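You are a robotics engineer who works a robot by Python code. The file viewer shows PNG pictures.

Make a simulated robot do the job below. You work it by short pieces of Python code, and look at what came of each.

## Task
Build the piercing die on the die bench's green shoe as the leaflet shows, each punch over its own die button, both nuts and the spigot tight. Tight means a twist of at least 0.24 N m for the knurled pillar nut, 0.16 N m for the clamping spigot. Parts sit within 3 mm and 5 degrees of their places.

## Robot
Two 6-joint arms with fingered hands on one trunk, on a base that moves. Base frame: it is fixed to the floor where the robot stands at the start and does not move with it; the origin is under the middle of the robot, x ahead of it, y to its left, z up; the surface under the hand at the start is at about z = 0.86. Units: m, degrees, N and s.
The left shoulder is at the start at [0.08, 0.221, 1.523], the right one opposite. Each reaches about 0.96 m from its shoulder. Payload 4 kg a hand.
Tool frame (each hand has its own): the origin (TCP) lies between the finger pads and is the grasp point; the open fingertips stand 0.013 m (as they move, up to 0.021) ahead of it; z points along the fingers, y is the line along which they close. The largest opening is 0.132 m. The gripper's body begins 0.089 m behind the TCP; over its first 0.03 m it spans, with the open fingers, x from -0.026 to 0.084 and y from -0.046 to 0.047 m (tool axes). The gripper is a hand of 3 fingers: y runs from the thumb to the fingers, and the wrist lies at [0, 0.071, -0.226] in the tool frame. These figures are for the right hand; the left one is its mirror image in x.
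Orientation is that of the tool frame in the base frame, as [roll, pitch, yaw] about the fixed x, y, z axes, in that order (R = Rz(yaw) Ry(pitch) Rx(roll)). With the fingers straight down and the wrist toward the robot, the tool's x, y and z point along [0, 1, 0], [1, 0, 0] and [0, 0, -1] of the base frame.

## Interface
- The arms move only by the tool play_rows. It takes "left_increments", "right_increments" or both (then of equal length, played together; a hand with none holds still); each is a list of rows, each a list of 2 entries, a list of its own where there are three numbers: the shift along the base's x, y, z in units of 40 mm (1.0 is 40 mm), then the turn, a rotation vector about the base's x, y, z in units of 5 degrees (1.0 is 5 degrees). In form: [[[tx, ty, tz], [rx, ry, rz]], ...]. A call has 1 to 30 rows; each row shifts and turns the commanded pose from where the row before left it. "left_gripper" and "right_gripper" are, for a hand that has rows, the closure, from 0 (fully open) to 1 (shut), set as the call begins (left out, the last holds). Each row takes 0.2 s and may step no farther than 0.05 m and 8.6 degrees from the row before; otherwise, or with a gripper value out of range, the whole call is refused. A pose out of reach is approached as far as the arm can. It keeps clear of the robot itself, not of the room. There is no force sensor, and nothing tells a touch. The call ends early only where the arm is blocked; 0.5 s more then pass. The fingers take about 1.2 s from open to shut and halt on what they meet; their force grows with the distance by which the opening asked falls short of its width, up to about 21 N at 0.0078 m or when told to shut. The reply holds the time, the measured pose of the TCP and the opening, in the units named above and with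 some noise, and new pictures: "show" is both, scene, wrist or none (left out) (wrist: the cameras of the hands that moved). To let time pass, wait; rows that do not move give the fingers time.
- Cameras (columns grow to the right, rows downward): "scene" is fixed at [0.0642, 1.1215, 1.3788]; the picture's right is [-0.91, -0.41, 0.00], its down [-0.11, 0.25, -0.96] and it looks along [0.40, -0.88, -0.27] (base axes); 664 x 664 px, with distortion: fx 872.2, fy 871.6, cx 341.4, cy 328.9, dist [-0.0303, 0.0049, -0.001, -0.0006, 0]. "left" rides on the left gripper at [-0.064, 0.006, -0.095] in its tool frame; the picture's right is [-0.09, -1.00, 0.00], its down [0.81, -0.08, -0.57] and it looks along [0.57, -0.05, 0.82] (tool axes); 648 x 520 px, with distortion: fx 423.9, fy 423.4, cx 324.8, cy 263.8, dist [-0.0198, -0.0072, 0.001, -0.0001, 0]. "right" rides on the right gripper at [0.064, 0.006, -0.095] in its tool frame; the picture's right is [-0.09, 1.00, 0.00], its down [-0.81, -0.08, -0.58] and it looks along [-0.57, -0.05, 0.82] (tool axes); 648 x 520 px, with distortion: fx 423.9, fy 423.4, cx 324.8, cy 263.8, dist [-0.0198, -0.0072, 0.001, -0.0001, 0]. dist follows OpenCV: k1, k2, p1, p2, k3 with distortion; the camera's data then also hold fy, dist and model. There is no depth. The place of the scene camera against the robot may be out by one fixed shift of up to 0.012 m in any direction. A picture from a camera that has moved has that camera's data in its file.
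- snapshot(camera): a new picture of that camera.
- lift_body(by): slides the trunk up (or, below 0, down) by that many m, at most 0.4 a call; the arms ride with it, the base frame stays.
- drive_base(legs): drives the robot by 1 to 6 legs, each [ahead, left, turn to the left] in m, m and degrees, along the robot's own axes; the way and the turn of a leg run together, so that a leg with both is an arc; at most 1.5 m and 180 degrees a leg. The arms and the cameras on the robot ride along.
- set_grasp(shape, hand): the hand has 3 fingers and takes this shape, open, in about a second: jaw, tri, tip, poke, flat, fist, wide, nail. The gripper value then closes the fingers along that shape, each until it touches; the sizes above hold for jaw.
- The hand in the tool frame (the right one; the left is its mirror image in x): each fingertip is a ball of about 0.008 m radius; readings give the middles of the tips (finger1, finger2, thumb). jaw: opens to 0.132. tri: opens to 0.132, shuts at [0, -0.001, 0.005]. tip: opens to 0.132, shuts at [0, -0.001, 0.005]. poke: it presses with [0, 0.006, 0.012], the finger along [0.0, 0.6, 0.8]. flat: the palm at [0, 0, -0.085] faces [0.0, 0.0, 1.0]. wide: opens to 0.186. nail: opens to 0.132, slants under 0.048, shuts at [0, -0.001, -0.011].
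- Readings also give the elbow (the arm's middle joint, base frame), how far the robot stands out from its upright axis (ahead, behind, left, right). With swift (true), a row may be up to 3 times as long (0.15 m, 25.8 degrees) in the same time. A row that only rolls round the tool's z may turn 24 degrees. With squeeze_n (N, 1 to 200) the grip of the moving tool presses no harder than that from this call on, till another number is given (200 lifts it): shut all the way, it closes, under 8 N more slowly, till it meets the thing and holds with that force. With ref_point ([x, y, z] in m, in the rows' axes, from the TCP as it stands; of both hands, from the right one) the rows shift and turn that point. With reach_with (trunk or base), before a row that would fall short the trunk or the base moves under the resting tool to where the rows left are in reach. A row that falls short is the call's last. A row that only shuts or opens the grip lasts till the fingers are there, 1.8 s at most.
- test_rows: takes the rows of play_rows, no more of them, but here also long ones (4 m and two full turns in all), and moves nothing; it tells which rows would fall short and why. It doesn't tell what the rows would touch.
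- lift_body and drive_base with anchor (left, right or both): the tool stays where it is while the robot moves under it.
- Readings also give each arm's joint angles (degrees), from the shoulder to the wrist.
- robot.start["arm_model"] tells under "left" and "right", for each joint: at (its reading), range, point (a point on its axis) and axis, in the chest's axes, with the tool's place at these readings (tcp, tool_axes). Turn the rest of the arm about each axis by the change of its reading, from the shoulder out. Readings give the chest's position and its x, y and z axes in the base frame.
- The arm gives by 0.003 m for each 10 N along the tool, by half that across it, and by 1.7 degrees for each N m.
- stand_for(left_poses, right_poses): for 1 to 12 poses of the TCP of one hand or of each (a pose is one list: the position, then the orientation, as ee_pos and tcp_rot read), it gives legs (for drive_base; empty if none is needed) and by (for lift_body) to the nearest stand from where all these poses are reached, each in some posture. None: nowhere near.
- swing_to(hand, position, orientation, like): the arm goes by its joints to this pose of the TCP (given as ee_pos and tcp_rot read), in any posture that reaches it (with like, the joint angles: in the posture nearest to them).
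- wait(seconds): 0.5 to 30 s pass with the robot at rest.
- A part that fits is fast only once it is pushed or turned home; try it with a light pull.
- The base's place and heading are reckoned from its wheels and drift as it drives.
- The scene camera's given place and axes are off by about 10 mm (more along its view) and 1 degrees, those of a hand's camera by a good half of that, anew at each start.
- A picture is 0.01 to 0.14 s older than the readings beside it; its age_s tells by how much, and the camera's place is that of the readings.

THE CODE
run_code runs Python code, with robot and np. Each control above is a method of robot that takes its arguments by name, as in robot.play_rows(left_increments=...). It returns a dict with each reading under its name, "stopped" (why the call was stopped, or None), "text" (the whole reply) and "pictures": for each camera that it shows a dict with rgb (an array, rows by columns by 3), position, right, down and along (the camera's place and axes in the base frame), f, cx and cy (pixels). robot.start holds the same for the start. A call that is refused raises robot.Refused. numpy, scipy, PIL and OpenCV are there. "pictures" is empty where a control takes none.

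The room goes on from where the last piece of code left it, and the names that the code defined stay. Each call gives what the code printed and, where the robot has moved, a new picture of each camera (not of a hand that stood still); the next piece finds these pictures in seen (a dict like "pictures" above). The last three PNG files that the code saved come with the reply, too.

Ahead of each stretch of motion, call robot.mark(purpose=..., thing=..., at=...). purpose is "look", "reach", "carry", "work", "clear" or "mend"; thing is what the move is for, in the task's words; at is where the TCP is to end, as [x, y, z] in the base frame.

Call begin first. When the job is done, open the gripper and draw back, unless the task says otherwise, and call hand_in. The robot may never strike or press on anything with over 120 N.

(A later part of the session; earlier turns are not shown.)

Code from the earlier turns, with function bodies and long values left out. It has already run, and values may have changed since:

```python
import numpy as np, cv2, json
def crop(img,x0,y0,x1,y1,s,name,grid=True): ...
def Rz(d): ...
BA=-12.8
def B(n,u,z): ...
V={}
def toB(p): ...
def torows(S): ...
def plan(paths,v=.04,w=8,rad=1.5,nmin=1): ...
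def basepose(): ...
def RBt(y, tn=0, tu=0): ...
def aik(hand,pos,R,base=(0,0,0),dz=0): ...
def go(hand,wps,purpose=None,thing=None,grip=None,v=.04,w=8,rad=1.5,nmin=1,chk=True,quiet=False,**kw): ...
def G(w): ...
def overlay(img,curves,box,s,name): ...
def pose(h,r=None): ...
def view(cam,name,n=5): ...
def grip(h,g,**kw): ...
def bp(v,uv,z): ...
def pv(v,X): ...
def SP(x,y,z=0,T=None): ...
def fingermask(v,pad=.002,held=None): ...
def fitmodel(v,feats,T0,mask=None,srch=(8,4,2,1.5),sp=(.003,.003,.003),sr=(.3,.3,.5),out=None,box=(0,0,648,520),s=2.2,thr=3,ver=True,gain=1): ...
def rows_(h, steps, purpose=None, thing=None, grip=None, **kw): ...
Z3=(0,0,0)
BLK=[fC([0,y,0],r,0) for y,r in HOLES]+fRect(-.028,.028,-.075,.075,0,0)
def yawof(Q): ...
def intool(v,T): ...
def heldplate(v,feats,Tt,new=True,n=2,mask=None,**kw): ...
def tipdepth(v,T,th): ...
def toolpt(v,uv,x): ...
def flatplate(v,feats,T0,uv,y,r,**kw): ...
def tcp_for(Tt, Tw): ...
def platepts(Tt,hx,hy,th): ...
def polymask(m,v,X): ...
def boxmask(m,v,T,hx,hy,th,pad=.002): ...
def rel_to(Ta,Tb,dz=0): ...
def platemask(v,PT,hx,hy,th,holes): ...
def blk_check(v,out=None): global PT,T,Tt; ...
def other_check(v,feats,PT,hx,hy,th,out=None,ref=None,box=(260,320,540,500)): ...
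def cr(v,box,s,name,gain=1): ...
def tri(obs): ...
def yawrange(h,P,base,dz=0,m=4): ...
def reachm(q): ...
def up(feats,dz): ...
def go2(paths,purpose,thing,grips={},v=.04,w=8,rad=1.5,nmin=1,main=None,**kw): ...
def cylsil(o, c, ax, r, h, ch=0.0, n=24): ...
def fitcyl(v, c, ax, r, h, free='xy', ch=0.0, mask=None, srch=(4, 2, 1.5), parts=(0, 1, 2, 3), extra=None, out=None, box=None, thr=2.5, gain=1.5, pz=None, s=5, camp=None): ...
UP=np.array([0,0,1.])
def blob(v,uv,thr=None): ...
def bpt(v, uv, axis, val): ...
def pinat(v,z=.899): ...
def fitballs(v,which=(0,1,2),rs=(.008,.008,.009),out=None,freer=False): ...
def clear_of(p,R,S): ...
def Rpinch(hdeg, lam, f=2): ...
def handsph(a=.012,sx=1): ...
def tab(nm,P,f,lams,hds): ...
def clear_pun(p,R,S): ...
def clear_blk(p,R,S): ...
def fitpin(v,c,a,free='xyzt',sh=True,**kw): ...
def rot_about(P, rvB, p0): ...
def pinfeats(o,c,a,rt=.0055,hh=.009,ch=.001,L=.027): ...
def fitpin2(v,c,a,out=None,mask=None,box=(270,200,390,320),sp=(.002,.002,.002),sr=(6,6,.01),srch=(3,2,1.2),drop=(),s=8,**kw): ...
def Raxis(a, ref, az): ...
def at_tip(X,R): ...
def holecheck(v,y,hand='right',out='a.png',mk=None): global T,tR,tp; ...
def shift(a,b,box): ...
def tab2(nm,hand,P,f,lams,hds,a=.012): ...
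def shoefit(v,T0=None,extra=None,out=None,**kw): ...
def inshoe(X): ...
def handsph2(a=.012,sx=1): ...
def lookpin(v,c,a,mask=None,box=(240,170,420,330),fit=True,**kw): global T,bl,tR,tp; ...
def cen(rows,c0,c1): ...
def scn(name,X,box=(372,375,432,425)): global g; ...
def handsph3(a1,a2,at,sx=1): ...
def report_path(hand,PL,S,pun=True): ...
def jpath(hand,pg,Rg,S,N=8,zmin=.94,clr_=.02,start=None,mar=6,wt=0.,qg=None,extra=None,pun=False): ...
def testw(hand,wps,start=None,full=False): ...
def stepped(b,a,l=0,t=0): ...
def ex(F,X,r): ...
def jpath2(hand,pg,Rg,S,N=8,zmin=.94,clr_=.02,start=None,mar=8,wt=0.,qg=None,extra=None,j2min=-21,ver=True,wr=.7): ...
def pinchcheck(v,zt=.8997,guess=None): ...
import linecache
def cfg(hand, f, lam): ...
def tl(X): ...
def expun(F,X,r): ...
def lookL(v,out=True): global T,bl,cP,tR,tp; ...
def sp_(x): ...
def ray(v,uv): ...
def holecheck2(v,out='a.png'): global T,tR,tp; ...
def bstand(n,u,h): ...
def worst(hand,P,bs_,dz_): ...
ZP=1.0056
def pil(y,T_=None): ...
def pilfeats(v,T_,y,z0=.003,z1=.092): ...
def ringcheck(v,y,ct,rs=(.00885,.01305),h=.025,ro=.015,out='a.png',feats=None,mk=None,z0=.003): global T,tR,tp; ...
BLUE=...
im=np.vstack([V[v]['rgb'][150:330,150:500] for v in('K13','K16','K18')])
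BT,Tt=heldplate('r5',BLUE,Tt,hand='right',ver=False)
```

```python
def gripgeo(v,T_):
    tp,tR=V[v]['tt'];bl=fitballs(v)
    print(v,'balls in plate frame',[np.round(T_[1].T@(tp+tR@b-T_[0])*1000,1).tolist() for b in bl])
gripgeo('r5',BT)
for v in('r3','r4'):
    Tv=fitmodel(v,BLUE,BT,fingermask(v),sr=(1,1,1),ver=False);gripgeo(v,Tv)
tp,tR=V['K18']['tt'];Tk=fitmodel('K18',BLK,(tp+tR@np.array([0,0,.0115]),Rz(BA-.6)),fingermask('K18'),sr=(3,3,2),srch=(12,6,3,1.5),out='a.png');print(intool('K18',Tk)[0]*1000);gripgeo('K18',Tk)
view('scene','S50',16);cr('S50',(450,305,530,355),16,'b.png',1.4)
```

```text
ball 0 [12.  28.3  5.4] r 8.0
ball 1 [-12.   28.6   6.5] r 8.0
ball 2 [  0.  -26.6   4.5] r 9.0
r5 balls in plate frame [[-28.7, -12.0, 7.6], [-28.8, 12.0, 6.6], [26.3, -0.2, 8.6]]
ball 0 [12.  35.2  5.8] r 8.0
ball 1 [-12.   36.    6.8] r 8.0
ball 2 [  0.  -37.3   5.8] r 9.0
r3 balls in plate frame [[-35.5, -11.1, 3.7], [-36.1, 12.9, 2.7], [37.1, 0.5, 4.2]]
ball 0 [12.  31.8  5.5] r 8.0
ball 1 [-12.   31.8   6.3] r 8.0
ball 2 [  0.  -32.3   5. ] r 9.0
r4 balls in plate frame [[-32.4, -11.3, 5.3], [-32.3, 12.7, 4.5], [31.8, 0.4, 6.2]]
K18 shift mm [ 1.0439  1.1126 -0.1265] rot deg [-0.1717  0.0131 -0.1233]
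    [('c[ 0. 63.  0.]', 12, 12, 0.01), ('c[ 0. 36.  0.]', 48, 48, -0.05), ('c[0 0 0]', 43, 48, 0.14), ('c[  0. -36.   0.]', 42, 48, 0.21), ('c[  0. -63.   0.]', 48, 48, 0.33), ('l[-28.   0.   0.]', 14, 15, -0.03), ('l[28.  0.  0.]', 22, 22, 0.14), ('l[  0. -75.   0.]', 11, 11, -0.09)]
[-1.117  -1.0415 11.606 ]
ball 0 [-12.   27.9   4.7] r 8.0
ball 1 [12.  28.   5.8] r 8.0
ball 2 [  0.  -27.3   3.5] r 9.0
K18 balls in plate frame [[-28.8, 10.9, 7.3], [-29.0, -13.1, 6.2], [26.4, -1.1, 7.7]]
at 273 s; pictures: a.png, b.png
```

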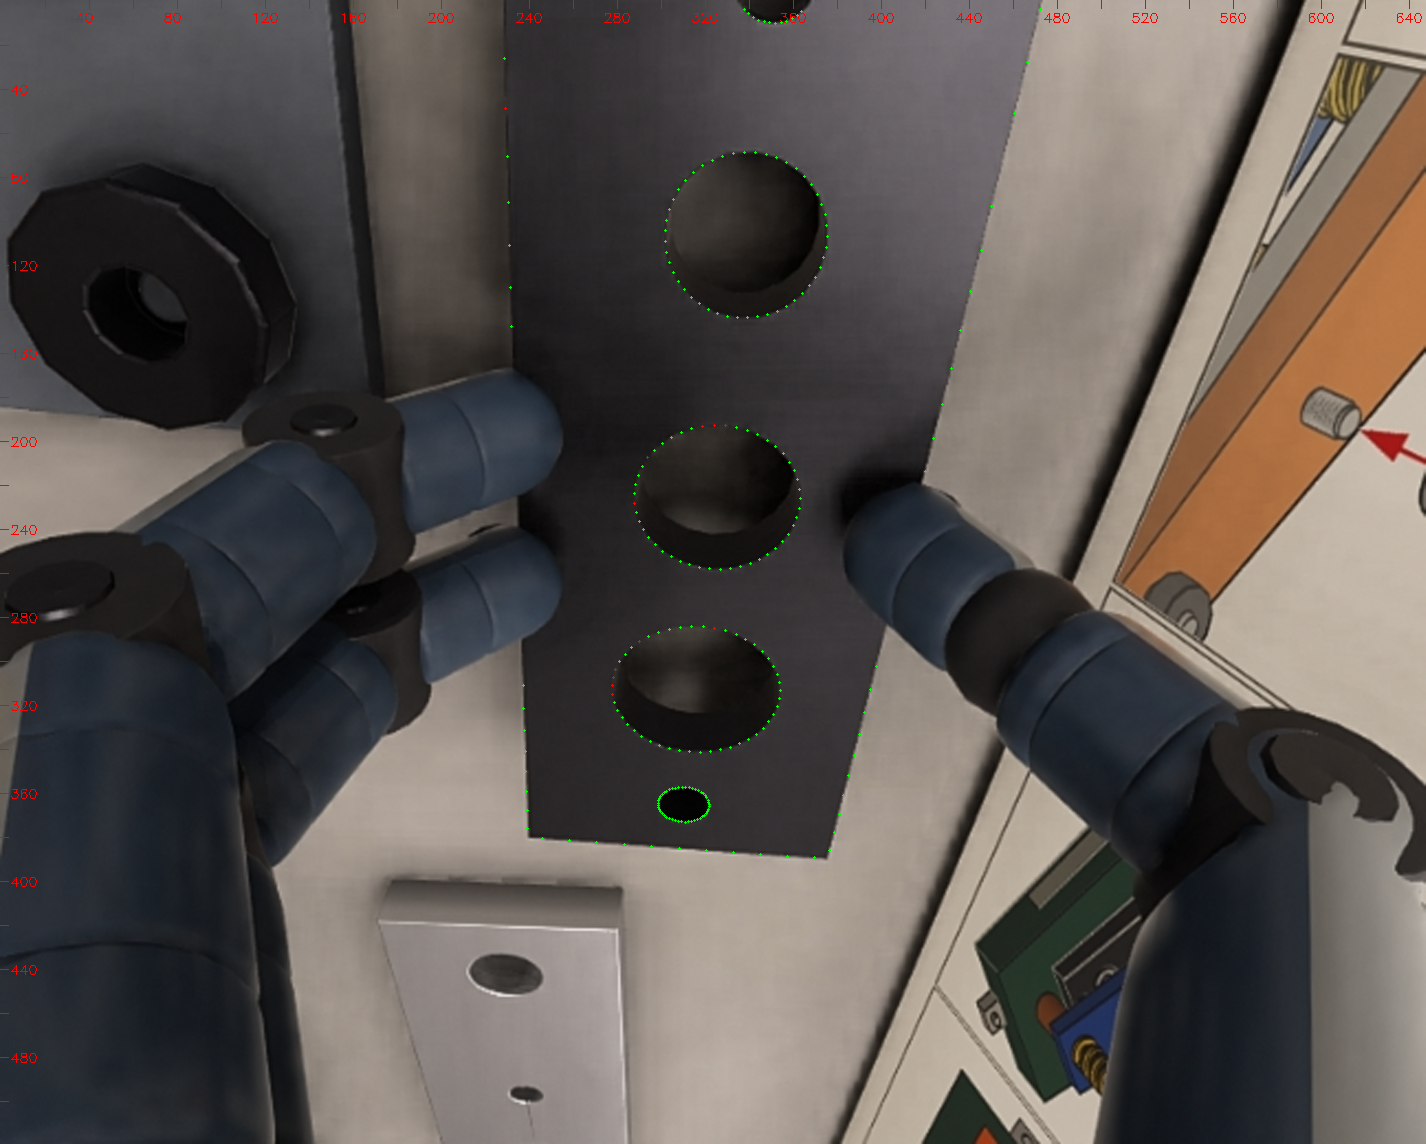

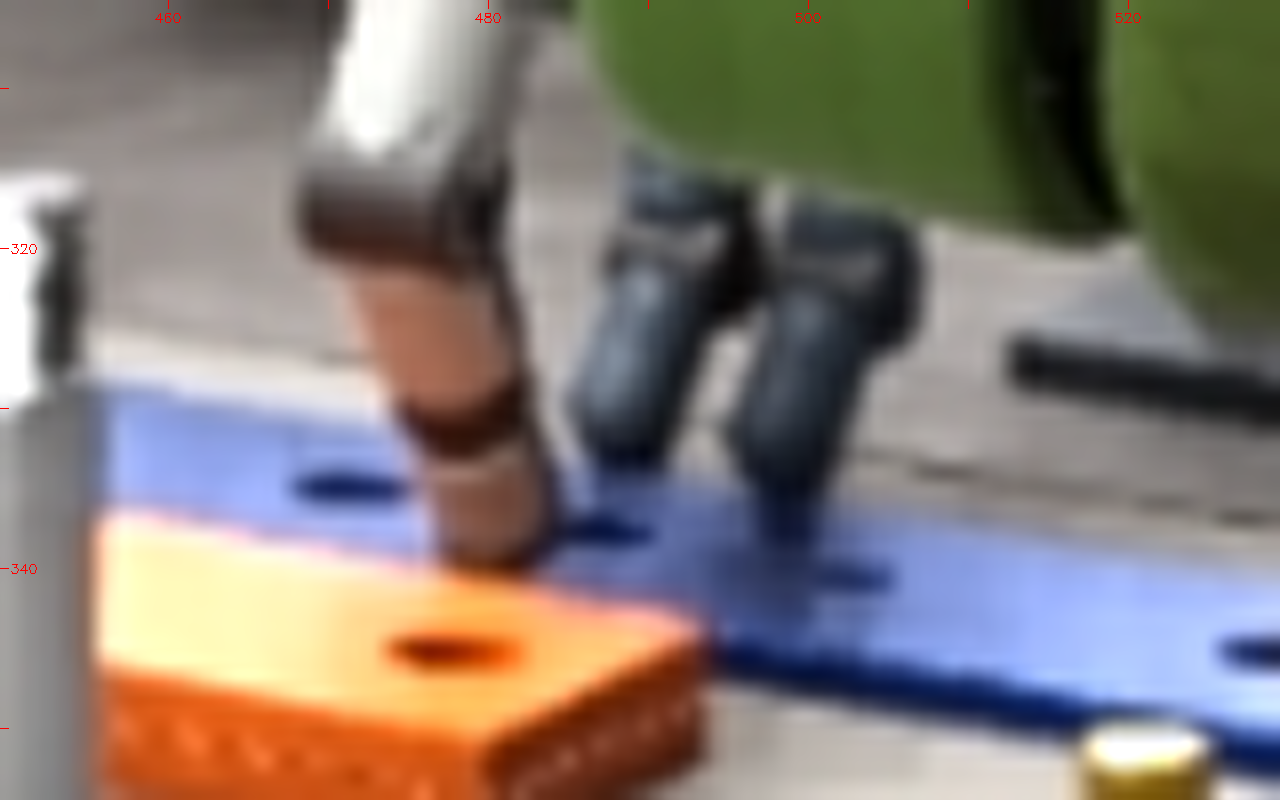

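```python
rows_('right',[((0,0,.001),Z3),((0,0,.0015),Z3),((0,0,.002),Z3),((0,0,.0025),Z3),((0,0,.003),Z3),((0,0,.002),Z3)],'carry','blue stripper plate')
BT,Tt=heldplate('r6',BLUE,Tt,hand='right',ver=False,srch=(12,6,3,1.5));gripgeo('r6',BT)
```

```text
cmd [ 0.  0. 12.] moved [-0.2925 -0.0665 12.    ] now [ 587.6929 -442.2887  891.2   ] w 0.0396 t 274.7 None
in tool [-0.0922 -0.3347 13.2764] normal tool [-0.0364  0.4575] lean B [-0.0331 -0.0936] B [ 586.602  -441.5743  877.4927] yaw 88.39
ball 0 [12.  28.2  5.5] r 8.0
ball 1 [-12.   28.5   6.5] r 8.0
ball 2 [  0.  -26.7   4.5] r 9.0
r6 balls in plate frame [[-28.5, -12.0, 8.0], [-28.7, 12.0, 7.0], [26.4, -0.2, 8.6]]
at 275 s; pictures: scene, right
```

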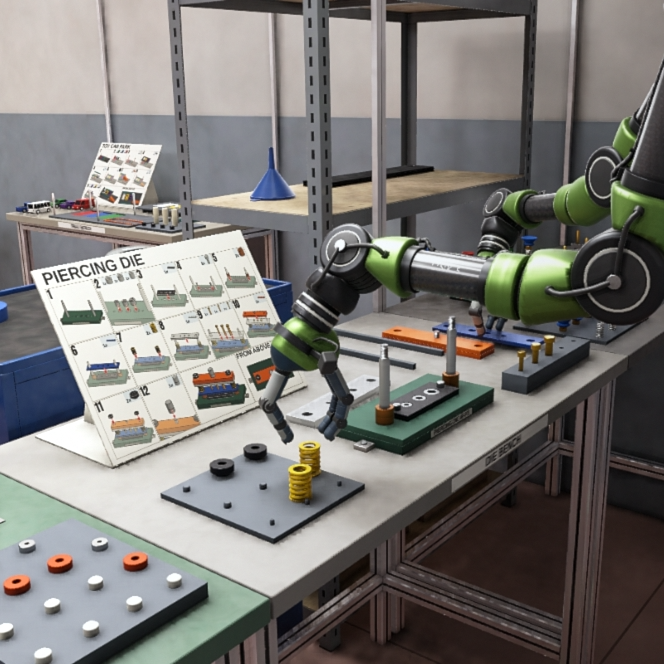

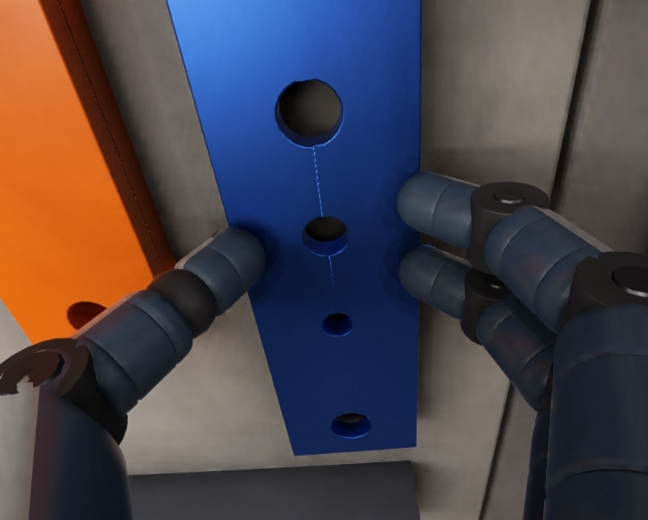

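```python
def platespheres(Tt,th,r=.008):
    X=np.array([[x,y,-th/2] for x in(-.022,.022) for y in np.linspace(-.109,.109,13)]);return np.c_[Tt[0]+X@Tt[1].T,np.full(len(X),max(r,th*.6))]
SPB=np.r_[handsph2(.028),platespheres(Tt,.006)]
T=(B(.4858,-.0033,.8845),Rz(BA-2.05));SH_T=T;PIL_=[toB(SP(0,y))[:2] for y in(.095,-.095)]
pg,Rg=tcp_for(Tt,(SP(0,0,ZP-.8845+.006+.007),T[1]))
p0,R0=pose('right');st=(p0+B(.004,.004,.022),R0);pre=(pg+B(.004,-.03,.012),Rg)
def exb(F,X,r):
    side=np.minimum(np.maximum(X[:,1]-r+.515,X[:,2]-r-.95),0)*60
    return np.r_[expun(F,X,r),side,[R[2,0]*6 for p,R in F]]
b1,dz1=basepose();qg=aik('right',pre[0],Rg,b1,dz1);print(np.round(qg))
W=jpath2('right',pre[0],Rg,SPB,N=13,zmin=.903,start=st,extra=exb,clr_=.016,wt=.25,mar=7)
WB=[st]+W+[(pg,Rg)]
PL=plan({'right':WB},.03,7,1.0);report_path('right',PL,SPB);print(testw('right',WB))
print([round(float(np.degrees(np.arccos(-R[2,2])))) for p,R in PL['right']])
```

```text
[ -25.    1.    0.  114.  -24.  -83. -145.]
[ 0.591 -0.438  0.913] 358 [-0.   -0.01 -1.  ] [  40.   25.    0.   59.   36. -102.   65.]
[ 0.616 -0.391  0.927] 9 [ 0.   -0.01 -1.  ] [  34.   27.    0.   58.   34. -105.   62.]
[ 0.639 -0.344  0.931] 21 [ 0.   -0.01 -1.  ] [  28.   31.    0.   53.   32. -107.   56.]
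[ 0.658 -0.297  0.931] 36 [ 0.01 -0.01 -1.  ] [  22.   36.    0.   44.   28. -108.   46.]
[ 0.671 -0.253  0.93 ] 56 [ 0.03 -0.02 -1.  ] [  15.   42.    0.   33.   19. -108.   31.]
[ 0.678 -0.21   0.929] 75 [ 0.09 -0.02 -1.  ] [   9.   42.    0.   32.   10. -108.   18.]
[ 0.675 -0.17   0.929] 112 [ 0.09  0.04 -1.  ] [   2.   43.    0.   31.   -7. -108.  -12.]
[ 0.66  -0.132  0.931] 138 [ 0.03  0.03 -1.  ] [  -4.   41.    0.   34.  -20. -108.  -32.]
[ 0.64  -0.096  0.935] 159 [ 0.01  0.01 -1.  ] [ -10.   36.    0.   45.  -29. -108.  -49.]
[ 0.617 -0.063  0.943] 174 [ 0.    0.01 -1.  ] [ -16.   30.    0.   56.  -34. -107.  -61.]
[ 0.591 -0.037  0.956] 184 [ 0.    0.02 -1.  ] [ -20.   26.    0.   65.  -36. -107.  -68.]
[ 0.565 -0.023  0.973] 195 [-0.    0.03 -1.  ] [ -23.   21.    0.   76.  -38. -107.  -78.]
[ 0.54  -0.026  0.994] 231 [ 0. -0. -1.] [ -25.   11.    0.   93.  -39.  -92. -109.]
[ 0.513 -0.031  1.019] 246 [-0.01  0.   -1.  ] [ -26.    5.    0.  104.  -34.  -89. -124.]
[ 0.49  -0.033  1.044] 268 [-0.01  0.   -1.  ] [ -25.    1.    0.  114.  -24.  -83. -145.]
right 43 margins [16, 14, 12, 10, 9, 8, 7, 7, 7, 7, 7, 7, 7, 7, 7, 6, 6, 7, 7, 7, 7, 7, 7, 7, 7, 7, 7, 8, 8, 8, 8, 10, 12, 15, 18, 21, 23, 25, 27, 29, 31, 30, 30, 32] end [ -29.    2.    0.  110.  -26.  -82. -140.]
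pil [285, 283, 269, 251, 233, 216, 203, 191, 181, 173, 166, 159, 153, 148, 145, 144, 144, 135, 122, 109, 96, 83, 71, 59, 48, 38, 28, 20, 14, 13, 13, 8, -1, -8, -6, 0, 6, 6, 5, 5, 7, 10, 11, 10]
zmin [0.866, 0.879, 0.892, 0.9, 0.904, 0.906, 0.907, 0.907, 0.906, 0.906, 0.905, 0.904, 0.903, 0.903, 0.903, 0.903, 0.903, 0.903, 0.903, 0.903, 0.904, 0.905, 0.906, 0.907, 0.909, 0.911, 0.913, 0.917, 0.923, 0.932, 0.942, 0.949, 0.954, 0.958, 0.963, 0.967, 0.974, 0.985, 0.995, 1.003, 1.011, 1.015, 1.011, 1.008]
pun [96, 95, 92, 92, 96, 104, 114, 126, 137, 149, 161, 174, 188, 191, 190, 189, 188, 189, 190, 191, 192, 194, 195, 186, 178, 170, 164, 158, 155, 151, 146, 138, 130, 123, 119, 117, 116, 117, 116, 117, 120, 125, 131, 135]
max joint step [3. 3. 0. 7. 3. 3. 7.] j6 [ -99. -101. -103. -105. -106. -107. -108. -108. -108. -108. -108. -108. -108. -108. -108. -109. -109. -108. -108. -108. -108. -108. -108. -108.
 -108. -108. -108. -107. -107. -107. -107. -105. -103. -100.  -97.  -94.  -92.  -90.  -88.  -86.  -84.  -83.  -82.  -82.]
every row is in reach
[0, 0, 0, 0, 0, 0, 0, 1, 1, 1, 2, 3, 4, 5, 5, 5, 5, 5, 5, 5, 4, 3, 2, 2, 1, 1, 1, 1, 1, 1, 2, 2, 1, 1, 1, 0, 0, 0, 0, 0, 0, 0, 0, 0]
at 275 s; pictures: scene
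```

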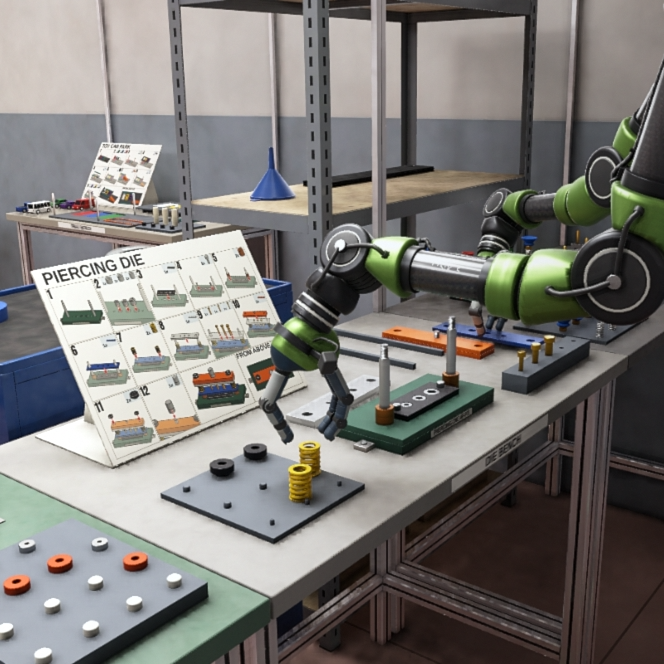

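```python
A_=(B(.635,-.25,.975),RBt(182))
W=jpath2('right',A_[0],A_[1],SPB,N=9,zmin=.905,start=st,extra=exb,clr_=.03,wt=.25,mar=7)
WB=[st]+W+[(B(.585,-.195,1.04),RBt(215)),(B(.52,-.09,1.05),RBt(250)),(pg+B(.002,-.012,.012),Rg),(pg,Rg)]
PL=plan({'right':WB},.03,7,1.0);report_path('right',PL,SPB);print(testw('right',WB))
print([round(float(np.degrees(np.arccos(min(1,-R[2,2]))))) for p,R in PL['right']])
rw=torows(PL['right']);print(max(np.linalg.norm(r_[0])*40 for r_ in rw),max(np.linalg.norm(r_[1])*5 for r_ in rw));print(robot.test_rows(right_increments=rw[:30])['text'][:200])
```

```text
[ 0.591 -0.438  0.913] 358 [-0.   -0.01 -1.  ] [  40.   25.    0.   59.   36. -102.   65.]
[ 0.616 -0.424  0.929] 12 [ 0.   -0.01 -1.  ] [  37.   30.    0.   53.   32. -107.   56.]
[ 0.637 -0.409  0.93 ] 25 [-0.01  0.01 -1.  ] [  34.   38.    0.   40.   27. -108.   44.]
[ 0.649 -0.391  0.929] 46 [-0.  0. -1.] [  30.   45.    0.   27.   17. -108.   26.]
[ 0.656 -0.373  0.93 ] 68 [ 0.02 -0.01 -1.  ] [  25.   47.    0.   22.    5. -108.    8.]
[ 0.66  -0.354  0.93 ] 90 [ 0.02 -0.   -1.  ] [  21.   47.    0.   22.   -7. -108.  -10.]
[ 0.663 -0.335  0.931] 112 [ 0.  0. -1.] [  17.   44.    0.   28.  -18. -108.  -28.]
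[ 0.661 -0.315  0.936] 133 [-0. -0. -1.] [  13.   38.    0.   41.  -28. -108.  -46.]
[ 0.655 -0.294  0.947] 149 [-0. -0. -1.] [  10.   31.    0.   54.  -34. -107.  -61.]
[ 0.646 -0.272  0.96 ] 165 [-0.  0. -1.] [   6.   26.    0.   66.  -38. -104.  -75.]
[ 0.635 -0.25   0.975] 182 [ 0.  0. -1.] [  3.  21.   0.  76. -40. -99. -89.]
right 42 margins [16, 14, 11, 9, 7, 7, 6, 6, 7, 7, 7, 7, 7, 7, 7, 7, 7, 7, 7, 6, 6, 7, 7, 8, 9, 10, 12, 14, 16, 17, 18, 19, 20, 21, 22, 24, 25, 27, 28, 29, 31, 31, 32] end [ -29.    2.    0.  110.  -26.  -82. -140.]
pil [285, 283, 280, 276, 273, 270, 267, 265, 263, 261, 260, 245, 231, 218, 206, 194, 185, 176, 170, 165, 161, 154, 144, 136, 130, 126, 124, 124, 124, 124, 122, 110, 98, 86, 70, 54, 37, 24, 19, 18, 14, 13, 10]
zmin [0.866, 0.879, 0.892, 0.901, 0.904, 0.905, 0.905, 0.905, 0.905, 0.905, 0.905, 0.905, 0.905, 0.905, 0.905, 0.905, 0.906, 0.906, 0.907, 0.908, 0.91, 0.913, 0.917, 0.922, 0.927, 0.932, 0.938, 0.944, 0.953, 0.964, 0.978, 0.992, 1.005, 1.014, 1.018, 1.02, 1.022, 1.024, 1.024, 1.023, 1.02, 1.014, 1.008]
pun [96, 96, 101, 111, 124, 136, 148, 160, 172, 180, 178, 176, 176, 175, 176, 177, 179, 182, 172, 161, 152, 142, 133, 124, 116, 110, 106, 104, 101, 97, 96, 98, 104, 107, 107, 106, 107, 109, 113, 119, 127, 135, 135]
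max joint step [3. 4. 0. 6. 4. 3. 6.] j6 [ -99. -101. -104. -106. -108. -108. -109. -109. -108. -108. -108. -108. -108. -108. -108. -108. -108. -108. -108. -109. -109. -108. -108. -107.
 -106. -105. -103. -101.  -99.  -98.  -97.  -96.  -95.  -94.  -93.  -91.  -90.  -88.  -87.  -86.  -84.  -83.  -82.]
every row is in reach
[0, 0, 0, 0, 0, 0, 0, 0, 0, 0, 1, 1, 1, 1, 1, 1, 1, 0, 0, 0, 0, 0, 0, 0, 0, 0, 0, 0, 0, 0, 0, 0, 0, 0, 0, 0, 0, 0, 0, 0, 0, 0, 0]
29.199139498771114 6.918955100056338
every row is in reach
right fingertips at the last pose, as now bent (base frame): [[0.536, -0.33, 0.999], [0.56, -0.328, 0.999], [0.551, -0.383, 1.001]]
at 275 s; pictures: scene
```

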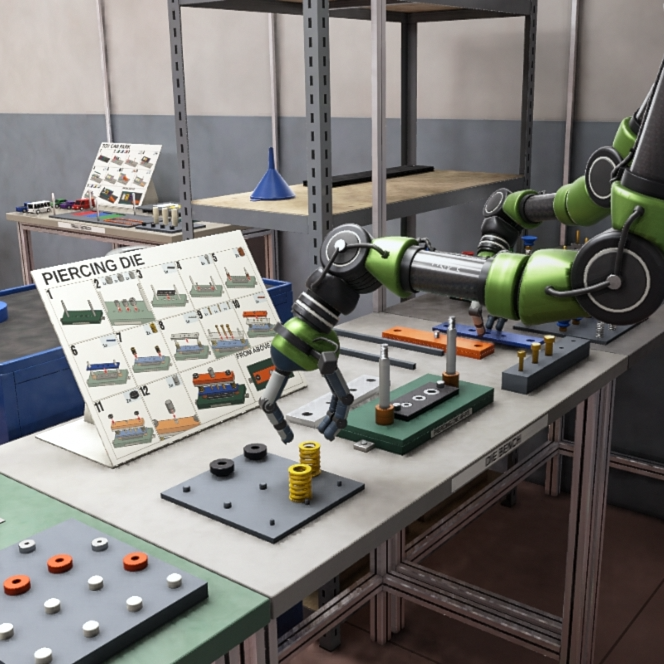

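```python
W1=[st]+W[:-1]
PL=plan({'right':W1},.03,7,1.0);print(len(PL['right'])-1)
go('right',W1,'carry','blue stripper plate',v=.03,w=7,rad=1.0)
BT,Tt=heldplate('r7',BLUE,Tt,hand='right',ver=False);gripgeo('r7',BT)
```

```text
26
right B [ 0.6469 -0.2705  0.9611] byaw 165.34 z [-0.006  -0.0023 -1.    ] w 0.0395 [6.2, 25.7, 0.0, 65.2, -38.4, -103.7, -74.9]
t 280.3 stopped None base [-0.0115, -0.0526, -1.1] chest z 1.5432
  err mm [1.3565 1.4549 0.7262] deg [-0.0803  0.3712 -0.1219]
in tool [-0.5501 -0.2572 13.8338] normal tool [-0.1001  0.6065] lean B [0.5956 0.6913] B [ 647.309  -270.9346  947.2524] yaw -104.53
ball 0 [12.  28.   5.9] r 8.0
ball 1 [-12.   28.3   6.8] r 8.0
ball 2 [  0.  -26.7   4.6] r 9.0
r7 balls in plate frame [[-28.2, -12.5, 8.3], [-28.5, 11.5, 7.4], [26.5, -0.6, 8.9]]
at 280 s; pictures: scene, right
```

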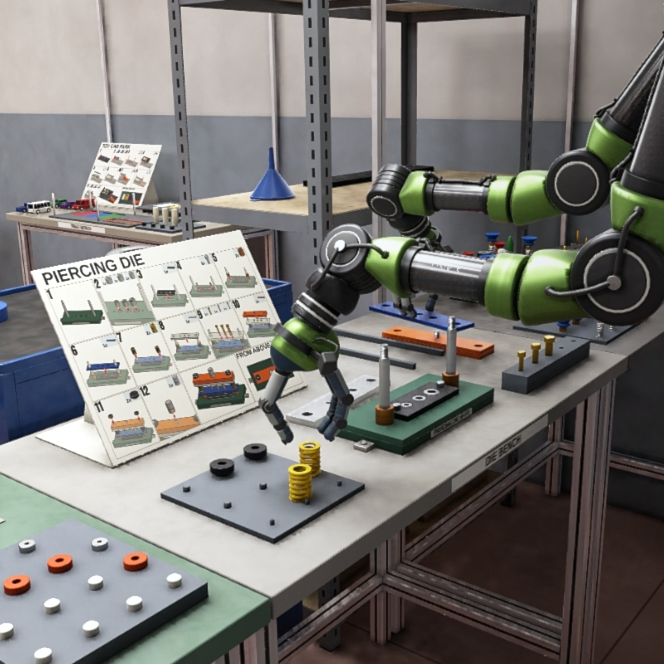

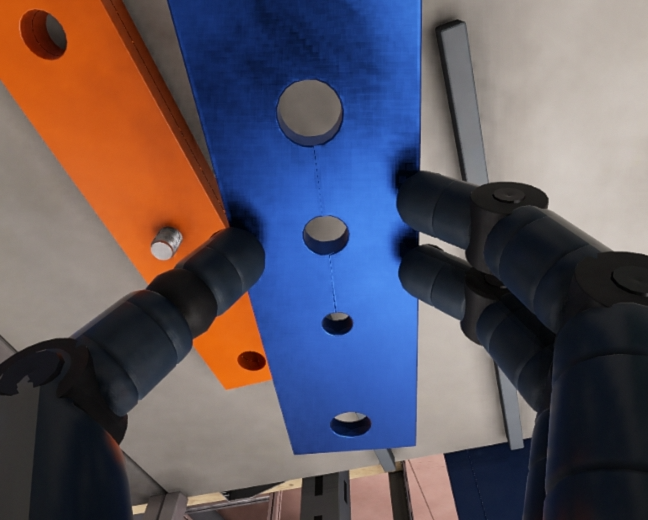

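```python
pg,Rg=tcp_for(Tt,(SP(0,0,ZP-.8845+.006+.007),T[1]))
W2=[A_,(B(.585,-.195,1.04),RBt(215)),(B(.52,-.09,1.05),RBt(250)),(pg+B(.002,-.012,.012),Rg),(pg,Rg)]
PL=plan({'right':W2},.03,7,1.0);report_path('right',PL,SPB,False)
go('right',W2,'carry','blue stripper plate',v=.03,w=7,rad=1.0)
BT,Tt=heldplate('r8',BLUE,Tt,hand='right',ver=False,n=4);gripgeo('r8',BT)
view('scene','S51',14);cr('S51',(360,290,480,370),11,'b.png',1.2)
```

```text
right 17 margins [11, 12, 14, 16, 17, 18, 19, 20, 21, 22, 24, 25, 27, 28, 29, 31, 30, 32] end [ -29.    2.    0.  110.  -26.  -82. -140.]
pil [124, 123, 123, 124, 124, 123, 110, 99, 86, 71, 55, 38, 24, 19, 18, 15, 14, 10]
zmin [0.936, 0.939, 0.944, 0.952, 0.964, 0.977, 0.991, 1.004, 1.014, 1.018, 1.02, 1.022, 1.024, 1.024, 1.023, 1.02, 1.015, 1.008]
max joint step [3. 3. 0. 6. 2. 2. 6.] j6 [-104. -103. -101.  -99.  -98.  -97.  -96.  -95.  -94.  -93.  -91.  -90.  -88.  -87.  -86.  -84.  -83.  -82.]
right B [ 0.4825 -0.004   1.0346] byaw 268.08 z [-0.0165  0.0096 -0.9998] w 0.0 [-29.0, 1.9, 0.0, 109.8, -25.3, -81.5, -140.2]
t 285.1 stopped None base [-0.0115, -0.0526, -1.1] chest z 1.5429
  err mm [-3.159  -0.1211  2.1592] deg [0.4954 0.2407 0.2558]
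in tool [ 2.9575 -0.9225  9.9322] normal tool [-0.65   -2.7152] lean B [3.6822 0.0104] B [ 483.167    -6.882  1024.6213] yaw -2.27
ball 0 [12.   2.6  4.3] r 8.0
ball 1 [-12.    2.5   4.8] r 8.0
ball 2 [ 0.  -1.7 -1.5] r 9.0
r8 balls in plate frame [[-3.7, -9.1, 5.4], [-3.7, 14.9, 5.1], [0.2, 2.8, 11.5]]
at 285 s; pictures: scene, right, b.png
```

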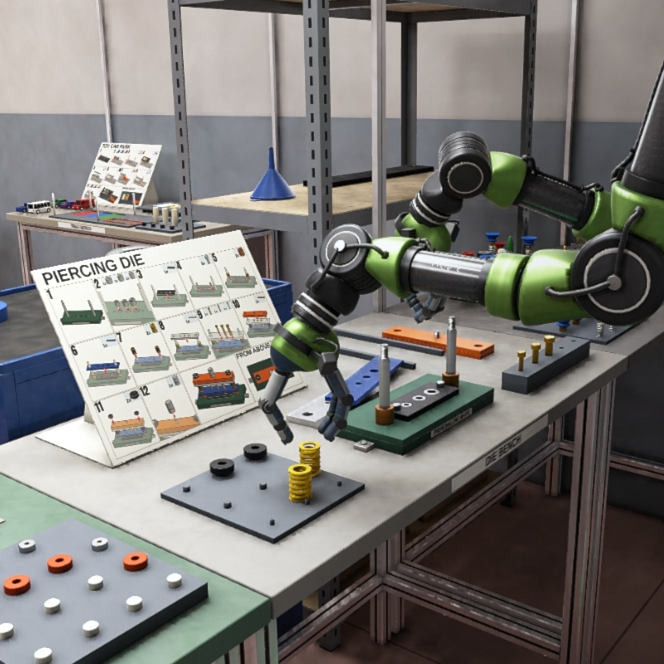

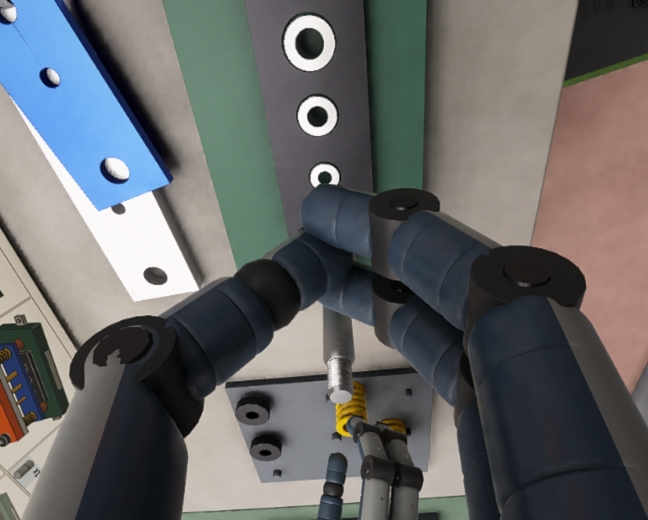

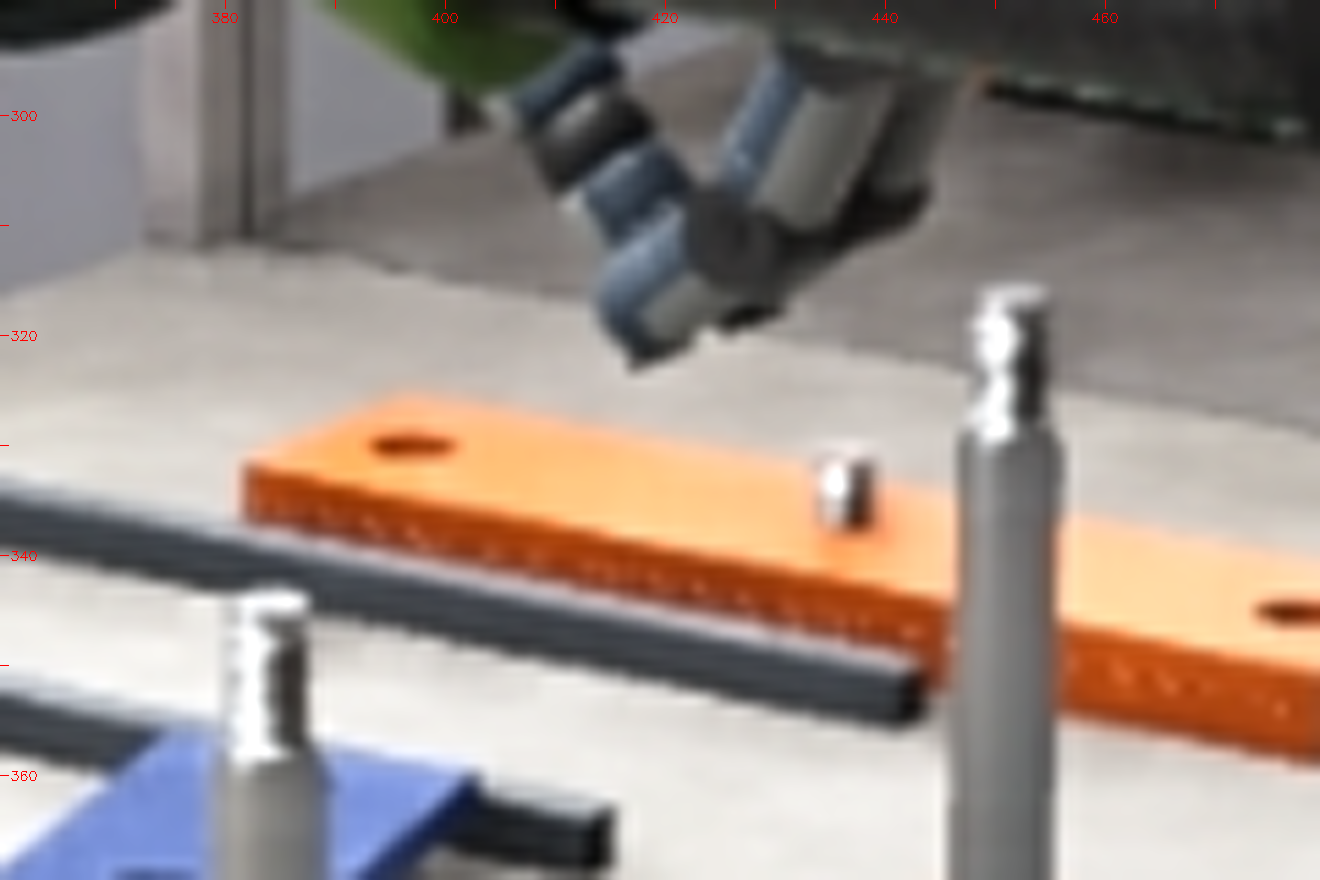

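```python
cr('S51',(270,310,450,430),7.5,'a.png',1.2);cr('S50',(270,310,450,430),7.5,'b.png',1.2);cr('r8',(0,0,260,320),4,'c.png',1.0)
```

```text
at 285 s; pictures: a.png, b.png, c.png
```

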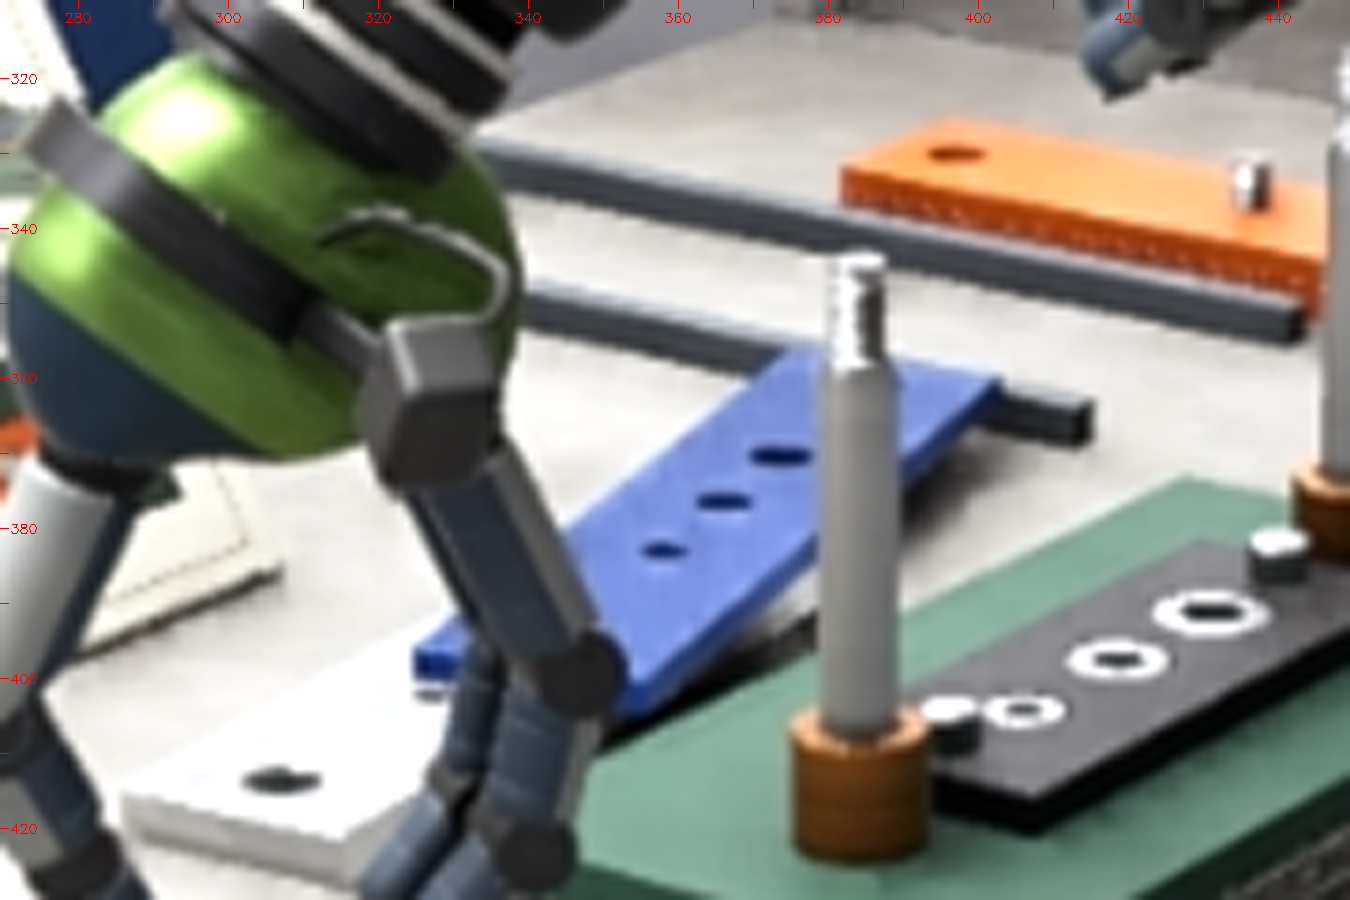

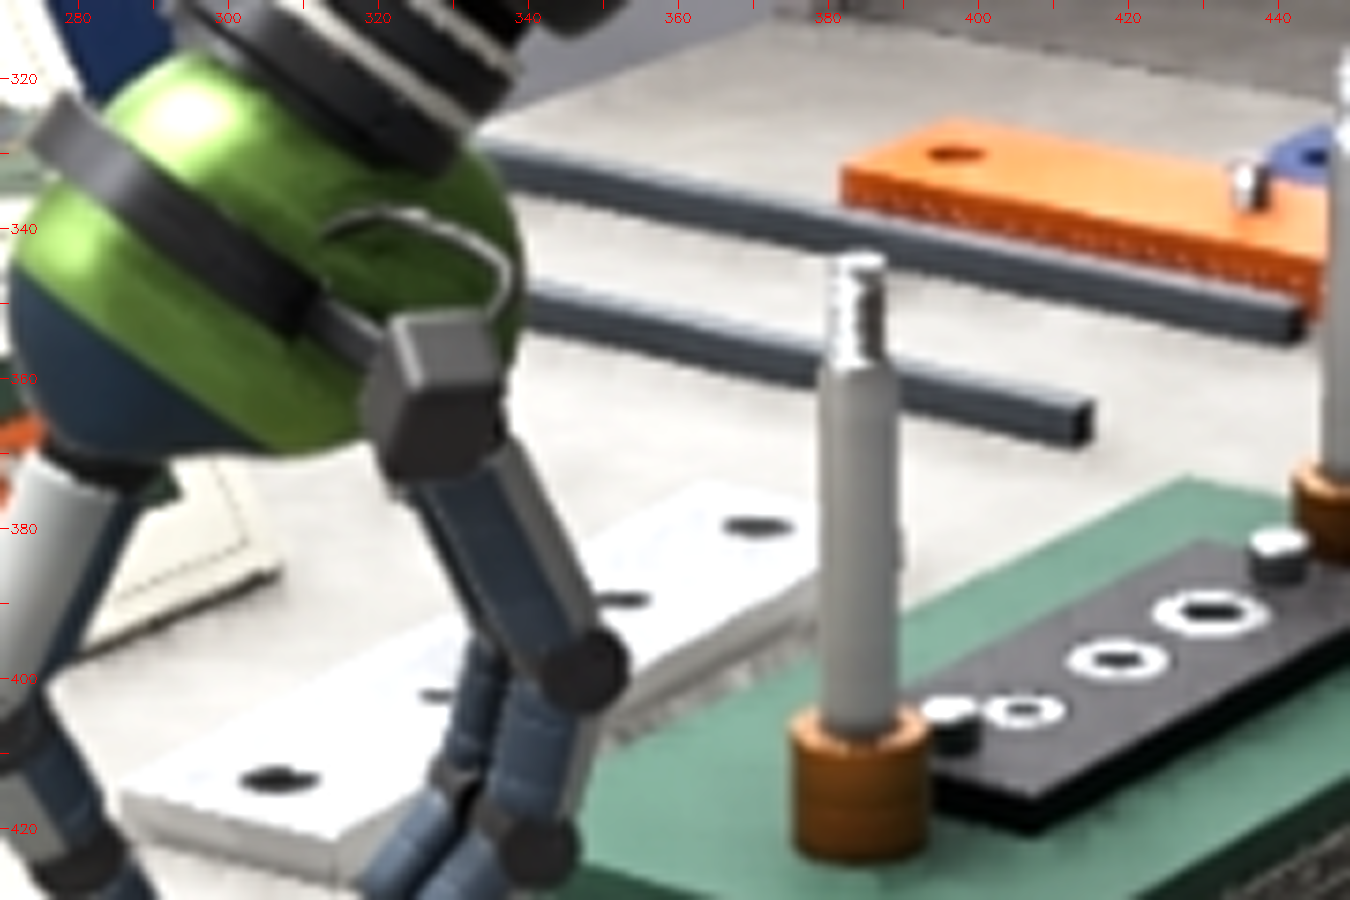

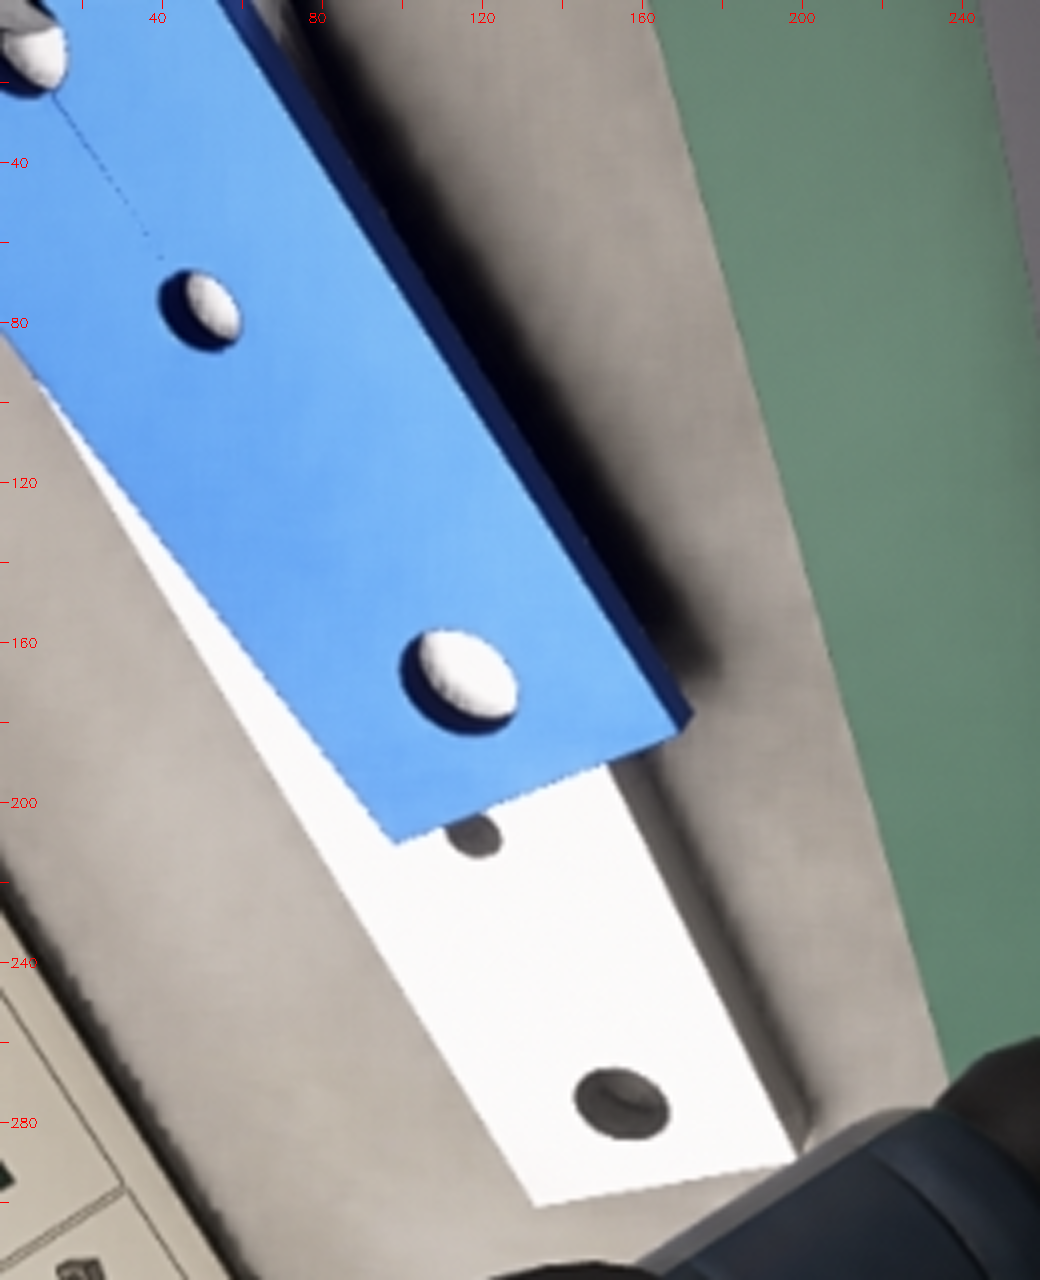

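```python
ZB2=.8776
h1=bp('r8',(114.5,170),ZB2);h2=bp('r8',(49.5,77),ZB2);print(toB(h1),toB(h2),np.linalg.norm(h1-h2))
ey=(h1-h2)/np.linalg.norm(h1-h2);BT=(h1-ey*.095,np.c_[np.cross(ey,UP),ey,UP])
BT=fitmodel('r8',BLUE,BT,fingermask('r8'),sr=(1,1,2),sp=(.003,.003,.001),srch=(5,3,1.5),out='a.png',box=(0,0,300,330),s=4);print(toB(BT[0]),yawof(BT[1]),toB(BT[1][:,2]))
# alu plate from the earlier left picture
for uv in((485,226),(553,166),(599.5,125)): print(toB(bp('s4',uv,.8717)))
for uv in((439,224),(489,262)): print('corner',toB(bp('s4',uv,.8717)))
print(toB(bp('r8',(154.5,275),.8717)),toB(bp('r8',(133,301),.8717)),toB(bp('r8',(198,290),.8717)))
print('bar',toB(bp('s4',(355,312),.8717)),toB(bp('s4',(361,307),.8717)),toB(bp('s4',(470,398),.8717)),'spigot',toB(bp('s8',(331.5,437),.898)))
cur=[(pv('S51',BT[0]+f['X']@BT[1].T)+[-1.1,.5],(255,0,0)) for f in BLUE]
overlay(np.clip(V['S51']['rgb']*1.2,0,255).astype(np.uint8),cur,(310,340,430,420),11,'b.png')
```

```text
[0.6178 0.0156 0.8776] [ 0.6307 -0.0426  0.8776] 0.05957691313517152
r8 shift mm [-0.5643 -0.4149  1.3845] rot deg [0.5581 0.5649 0.2178]
    [('c[ 0. 95.  0.]', 44, 48, -0.4), ('c[ 0. 36.  0.]', 45, 48, -0.27), ('c[0 0 0]', 16, 18, 0.08), ('l[-28.   0.   0.]', 21, 21, 0.02), ('l[28.  0.  0.]', 17, 17, 0.26), ('l[  0. 115.   0.]', 10, 11, 0.02)]
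[ 0.6379 -0.0777  0.879 ] 12.703520511901672 [ 0.0117 -0.0074  0.9999]
[ 0.6338 -0.0865  0.8717]
[ 0.6314 -0.0274  0.8717]
[0.6301 0.0081 0.8717]
corner [ 0.6064 -0.1073  0.8717]
corner [ 0.6625 -0.1047  0.8717]
[0.6272 0.1023 0.8717] [0.6537 0.1243 0.8717] [0.5992 0.1214 0.8717]
bar [ 0.6171 -0.2097  0.8717] [ 0.6172 -0.2024  0.8717] [ 0.7848 -0.2207  0.8717] spigot [ 0.7287 -0.0916  0.898 ]
at 285 s; pictures: a.png, b.png
```

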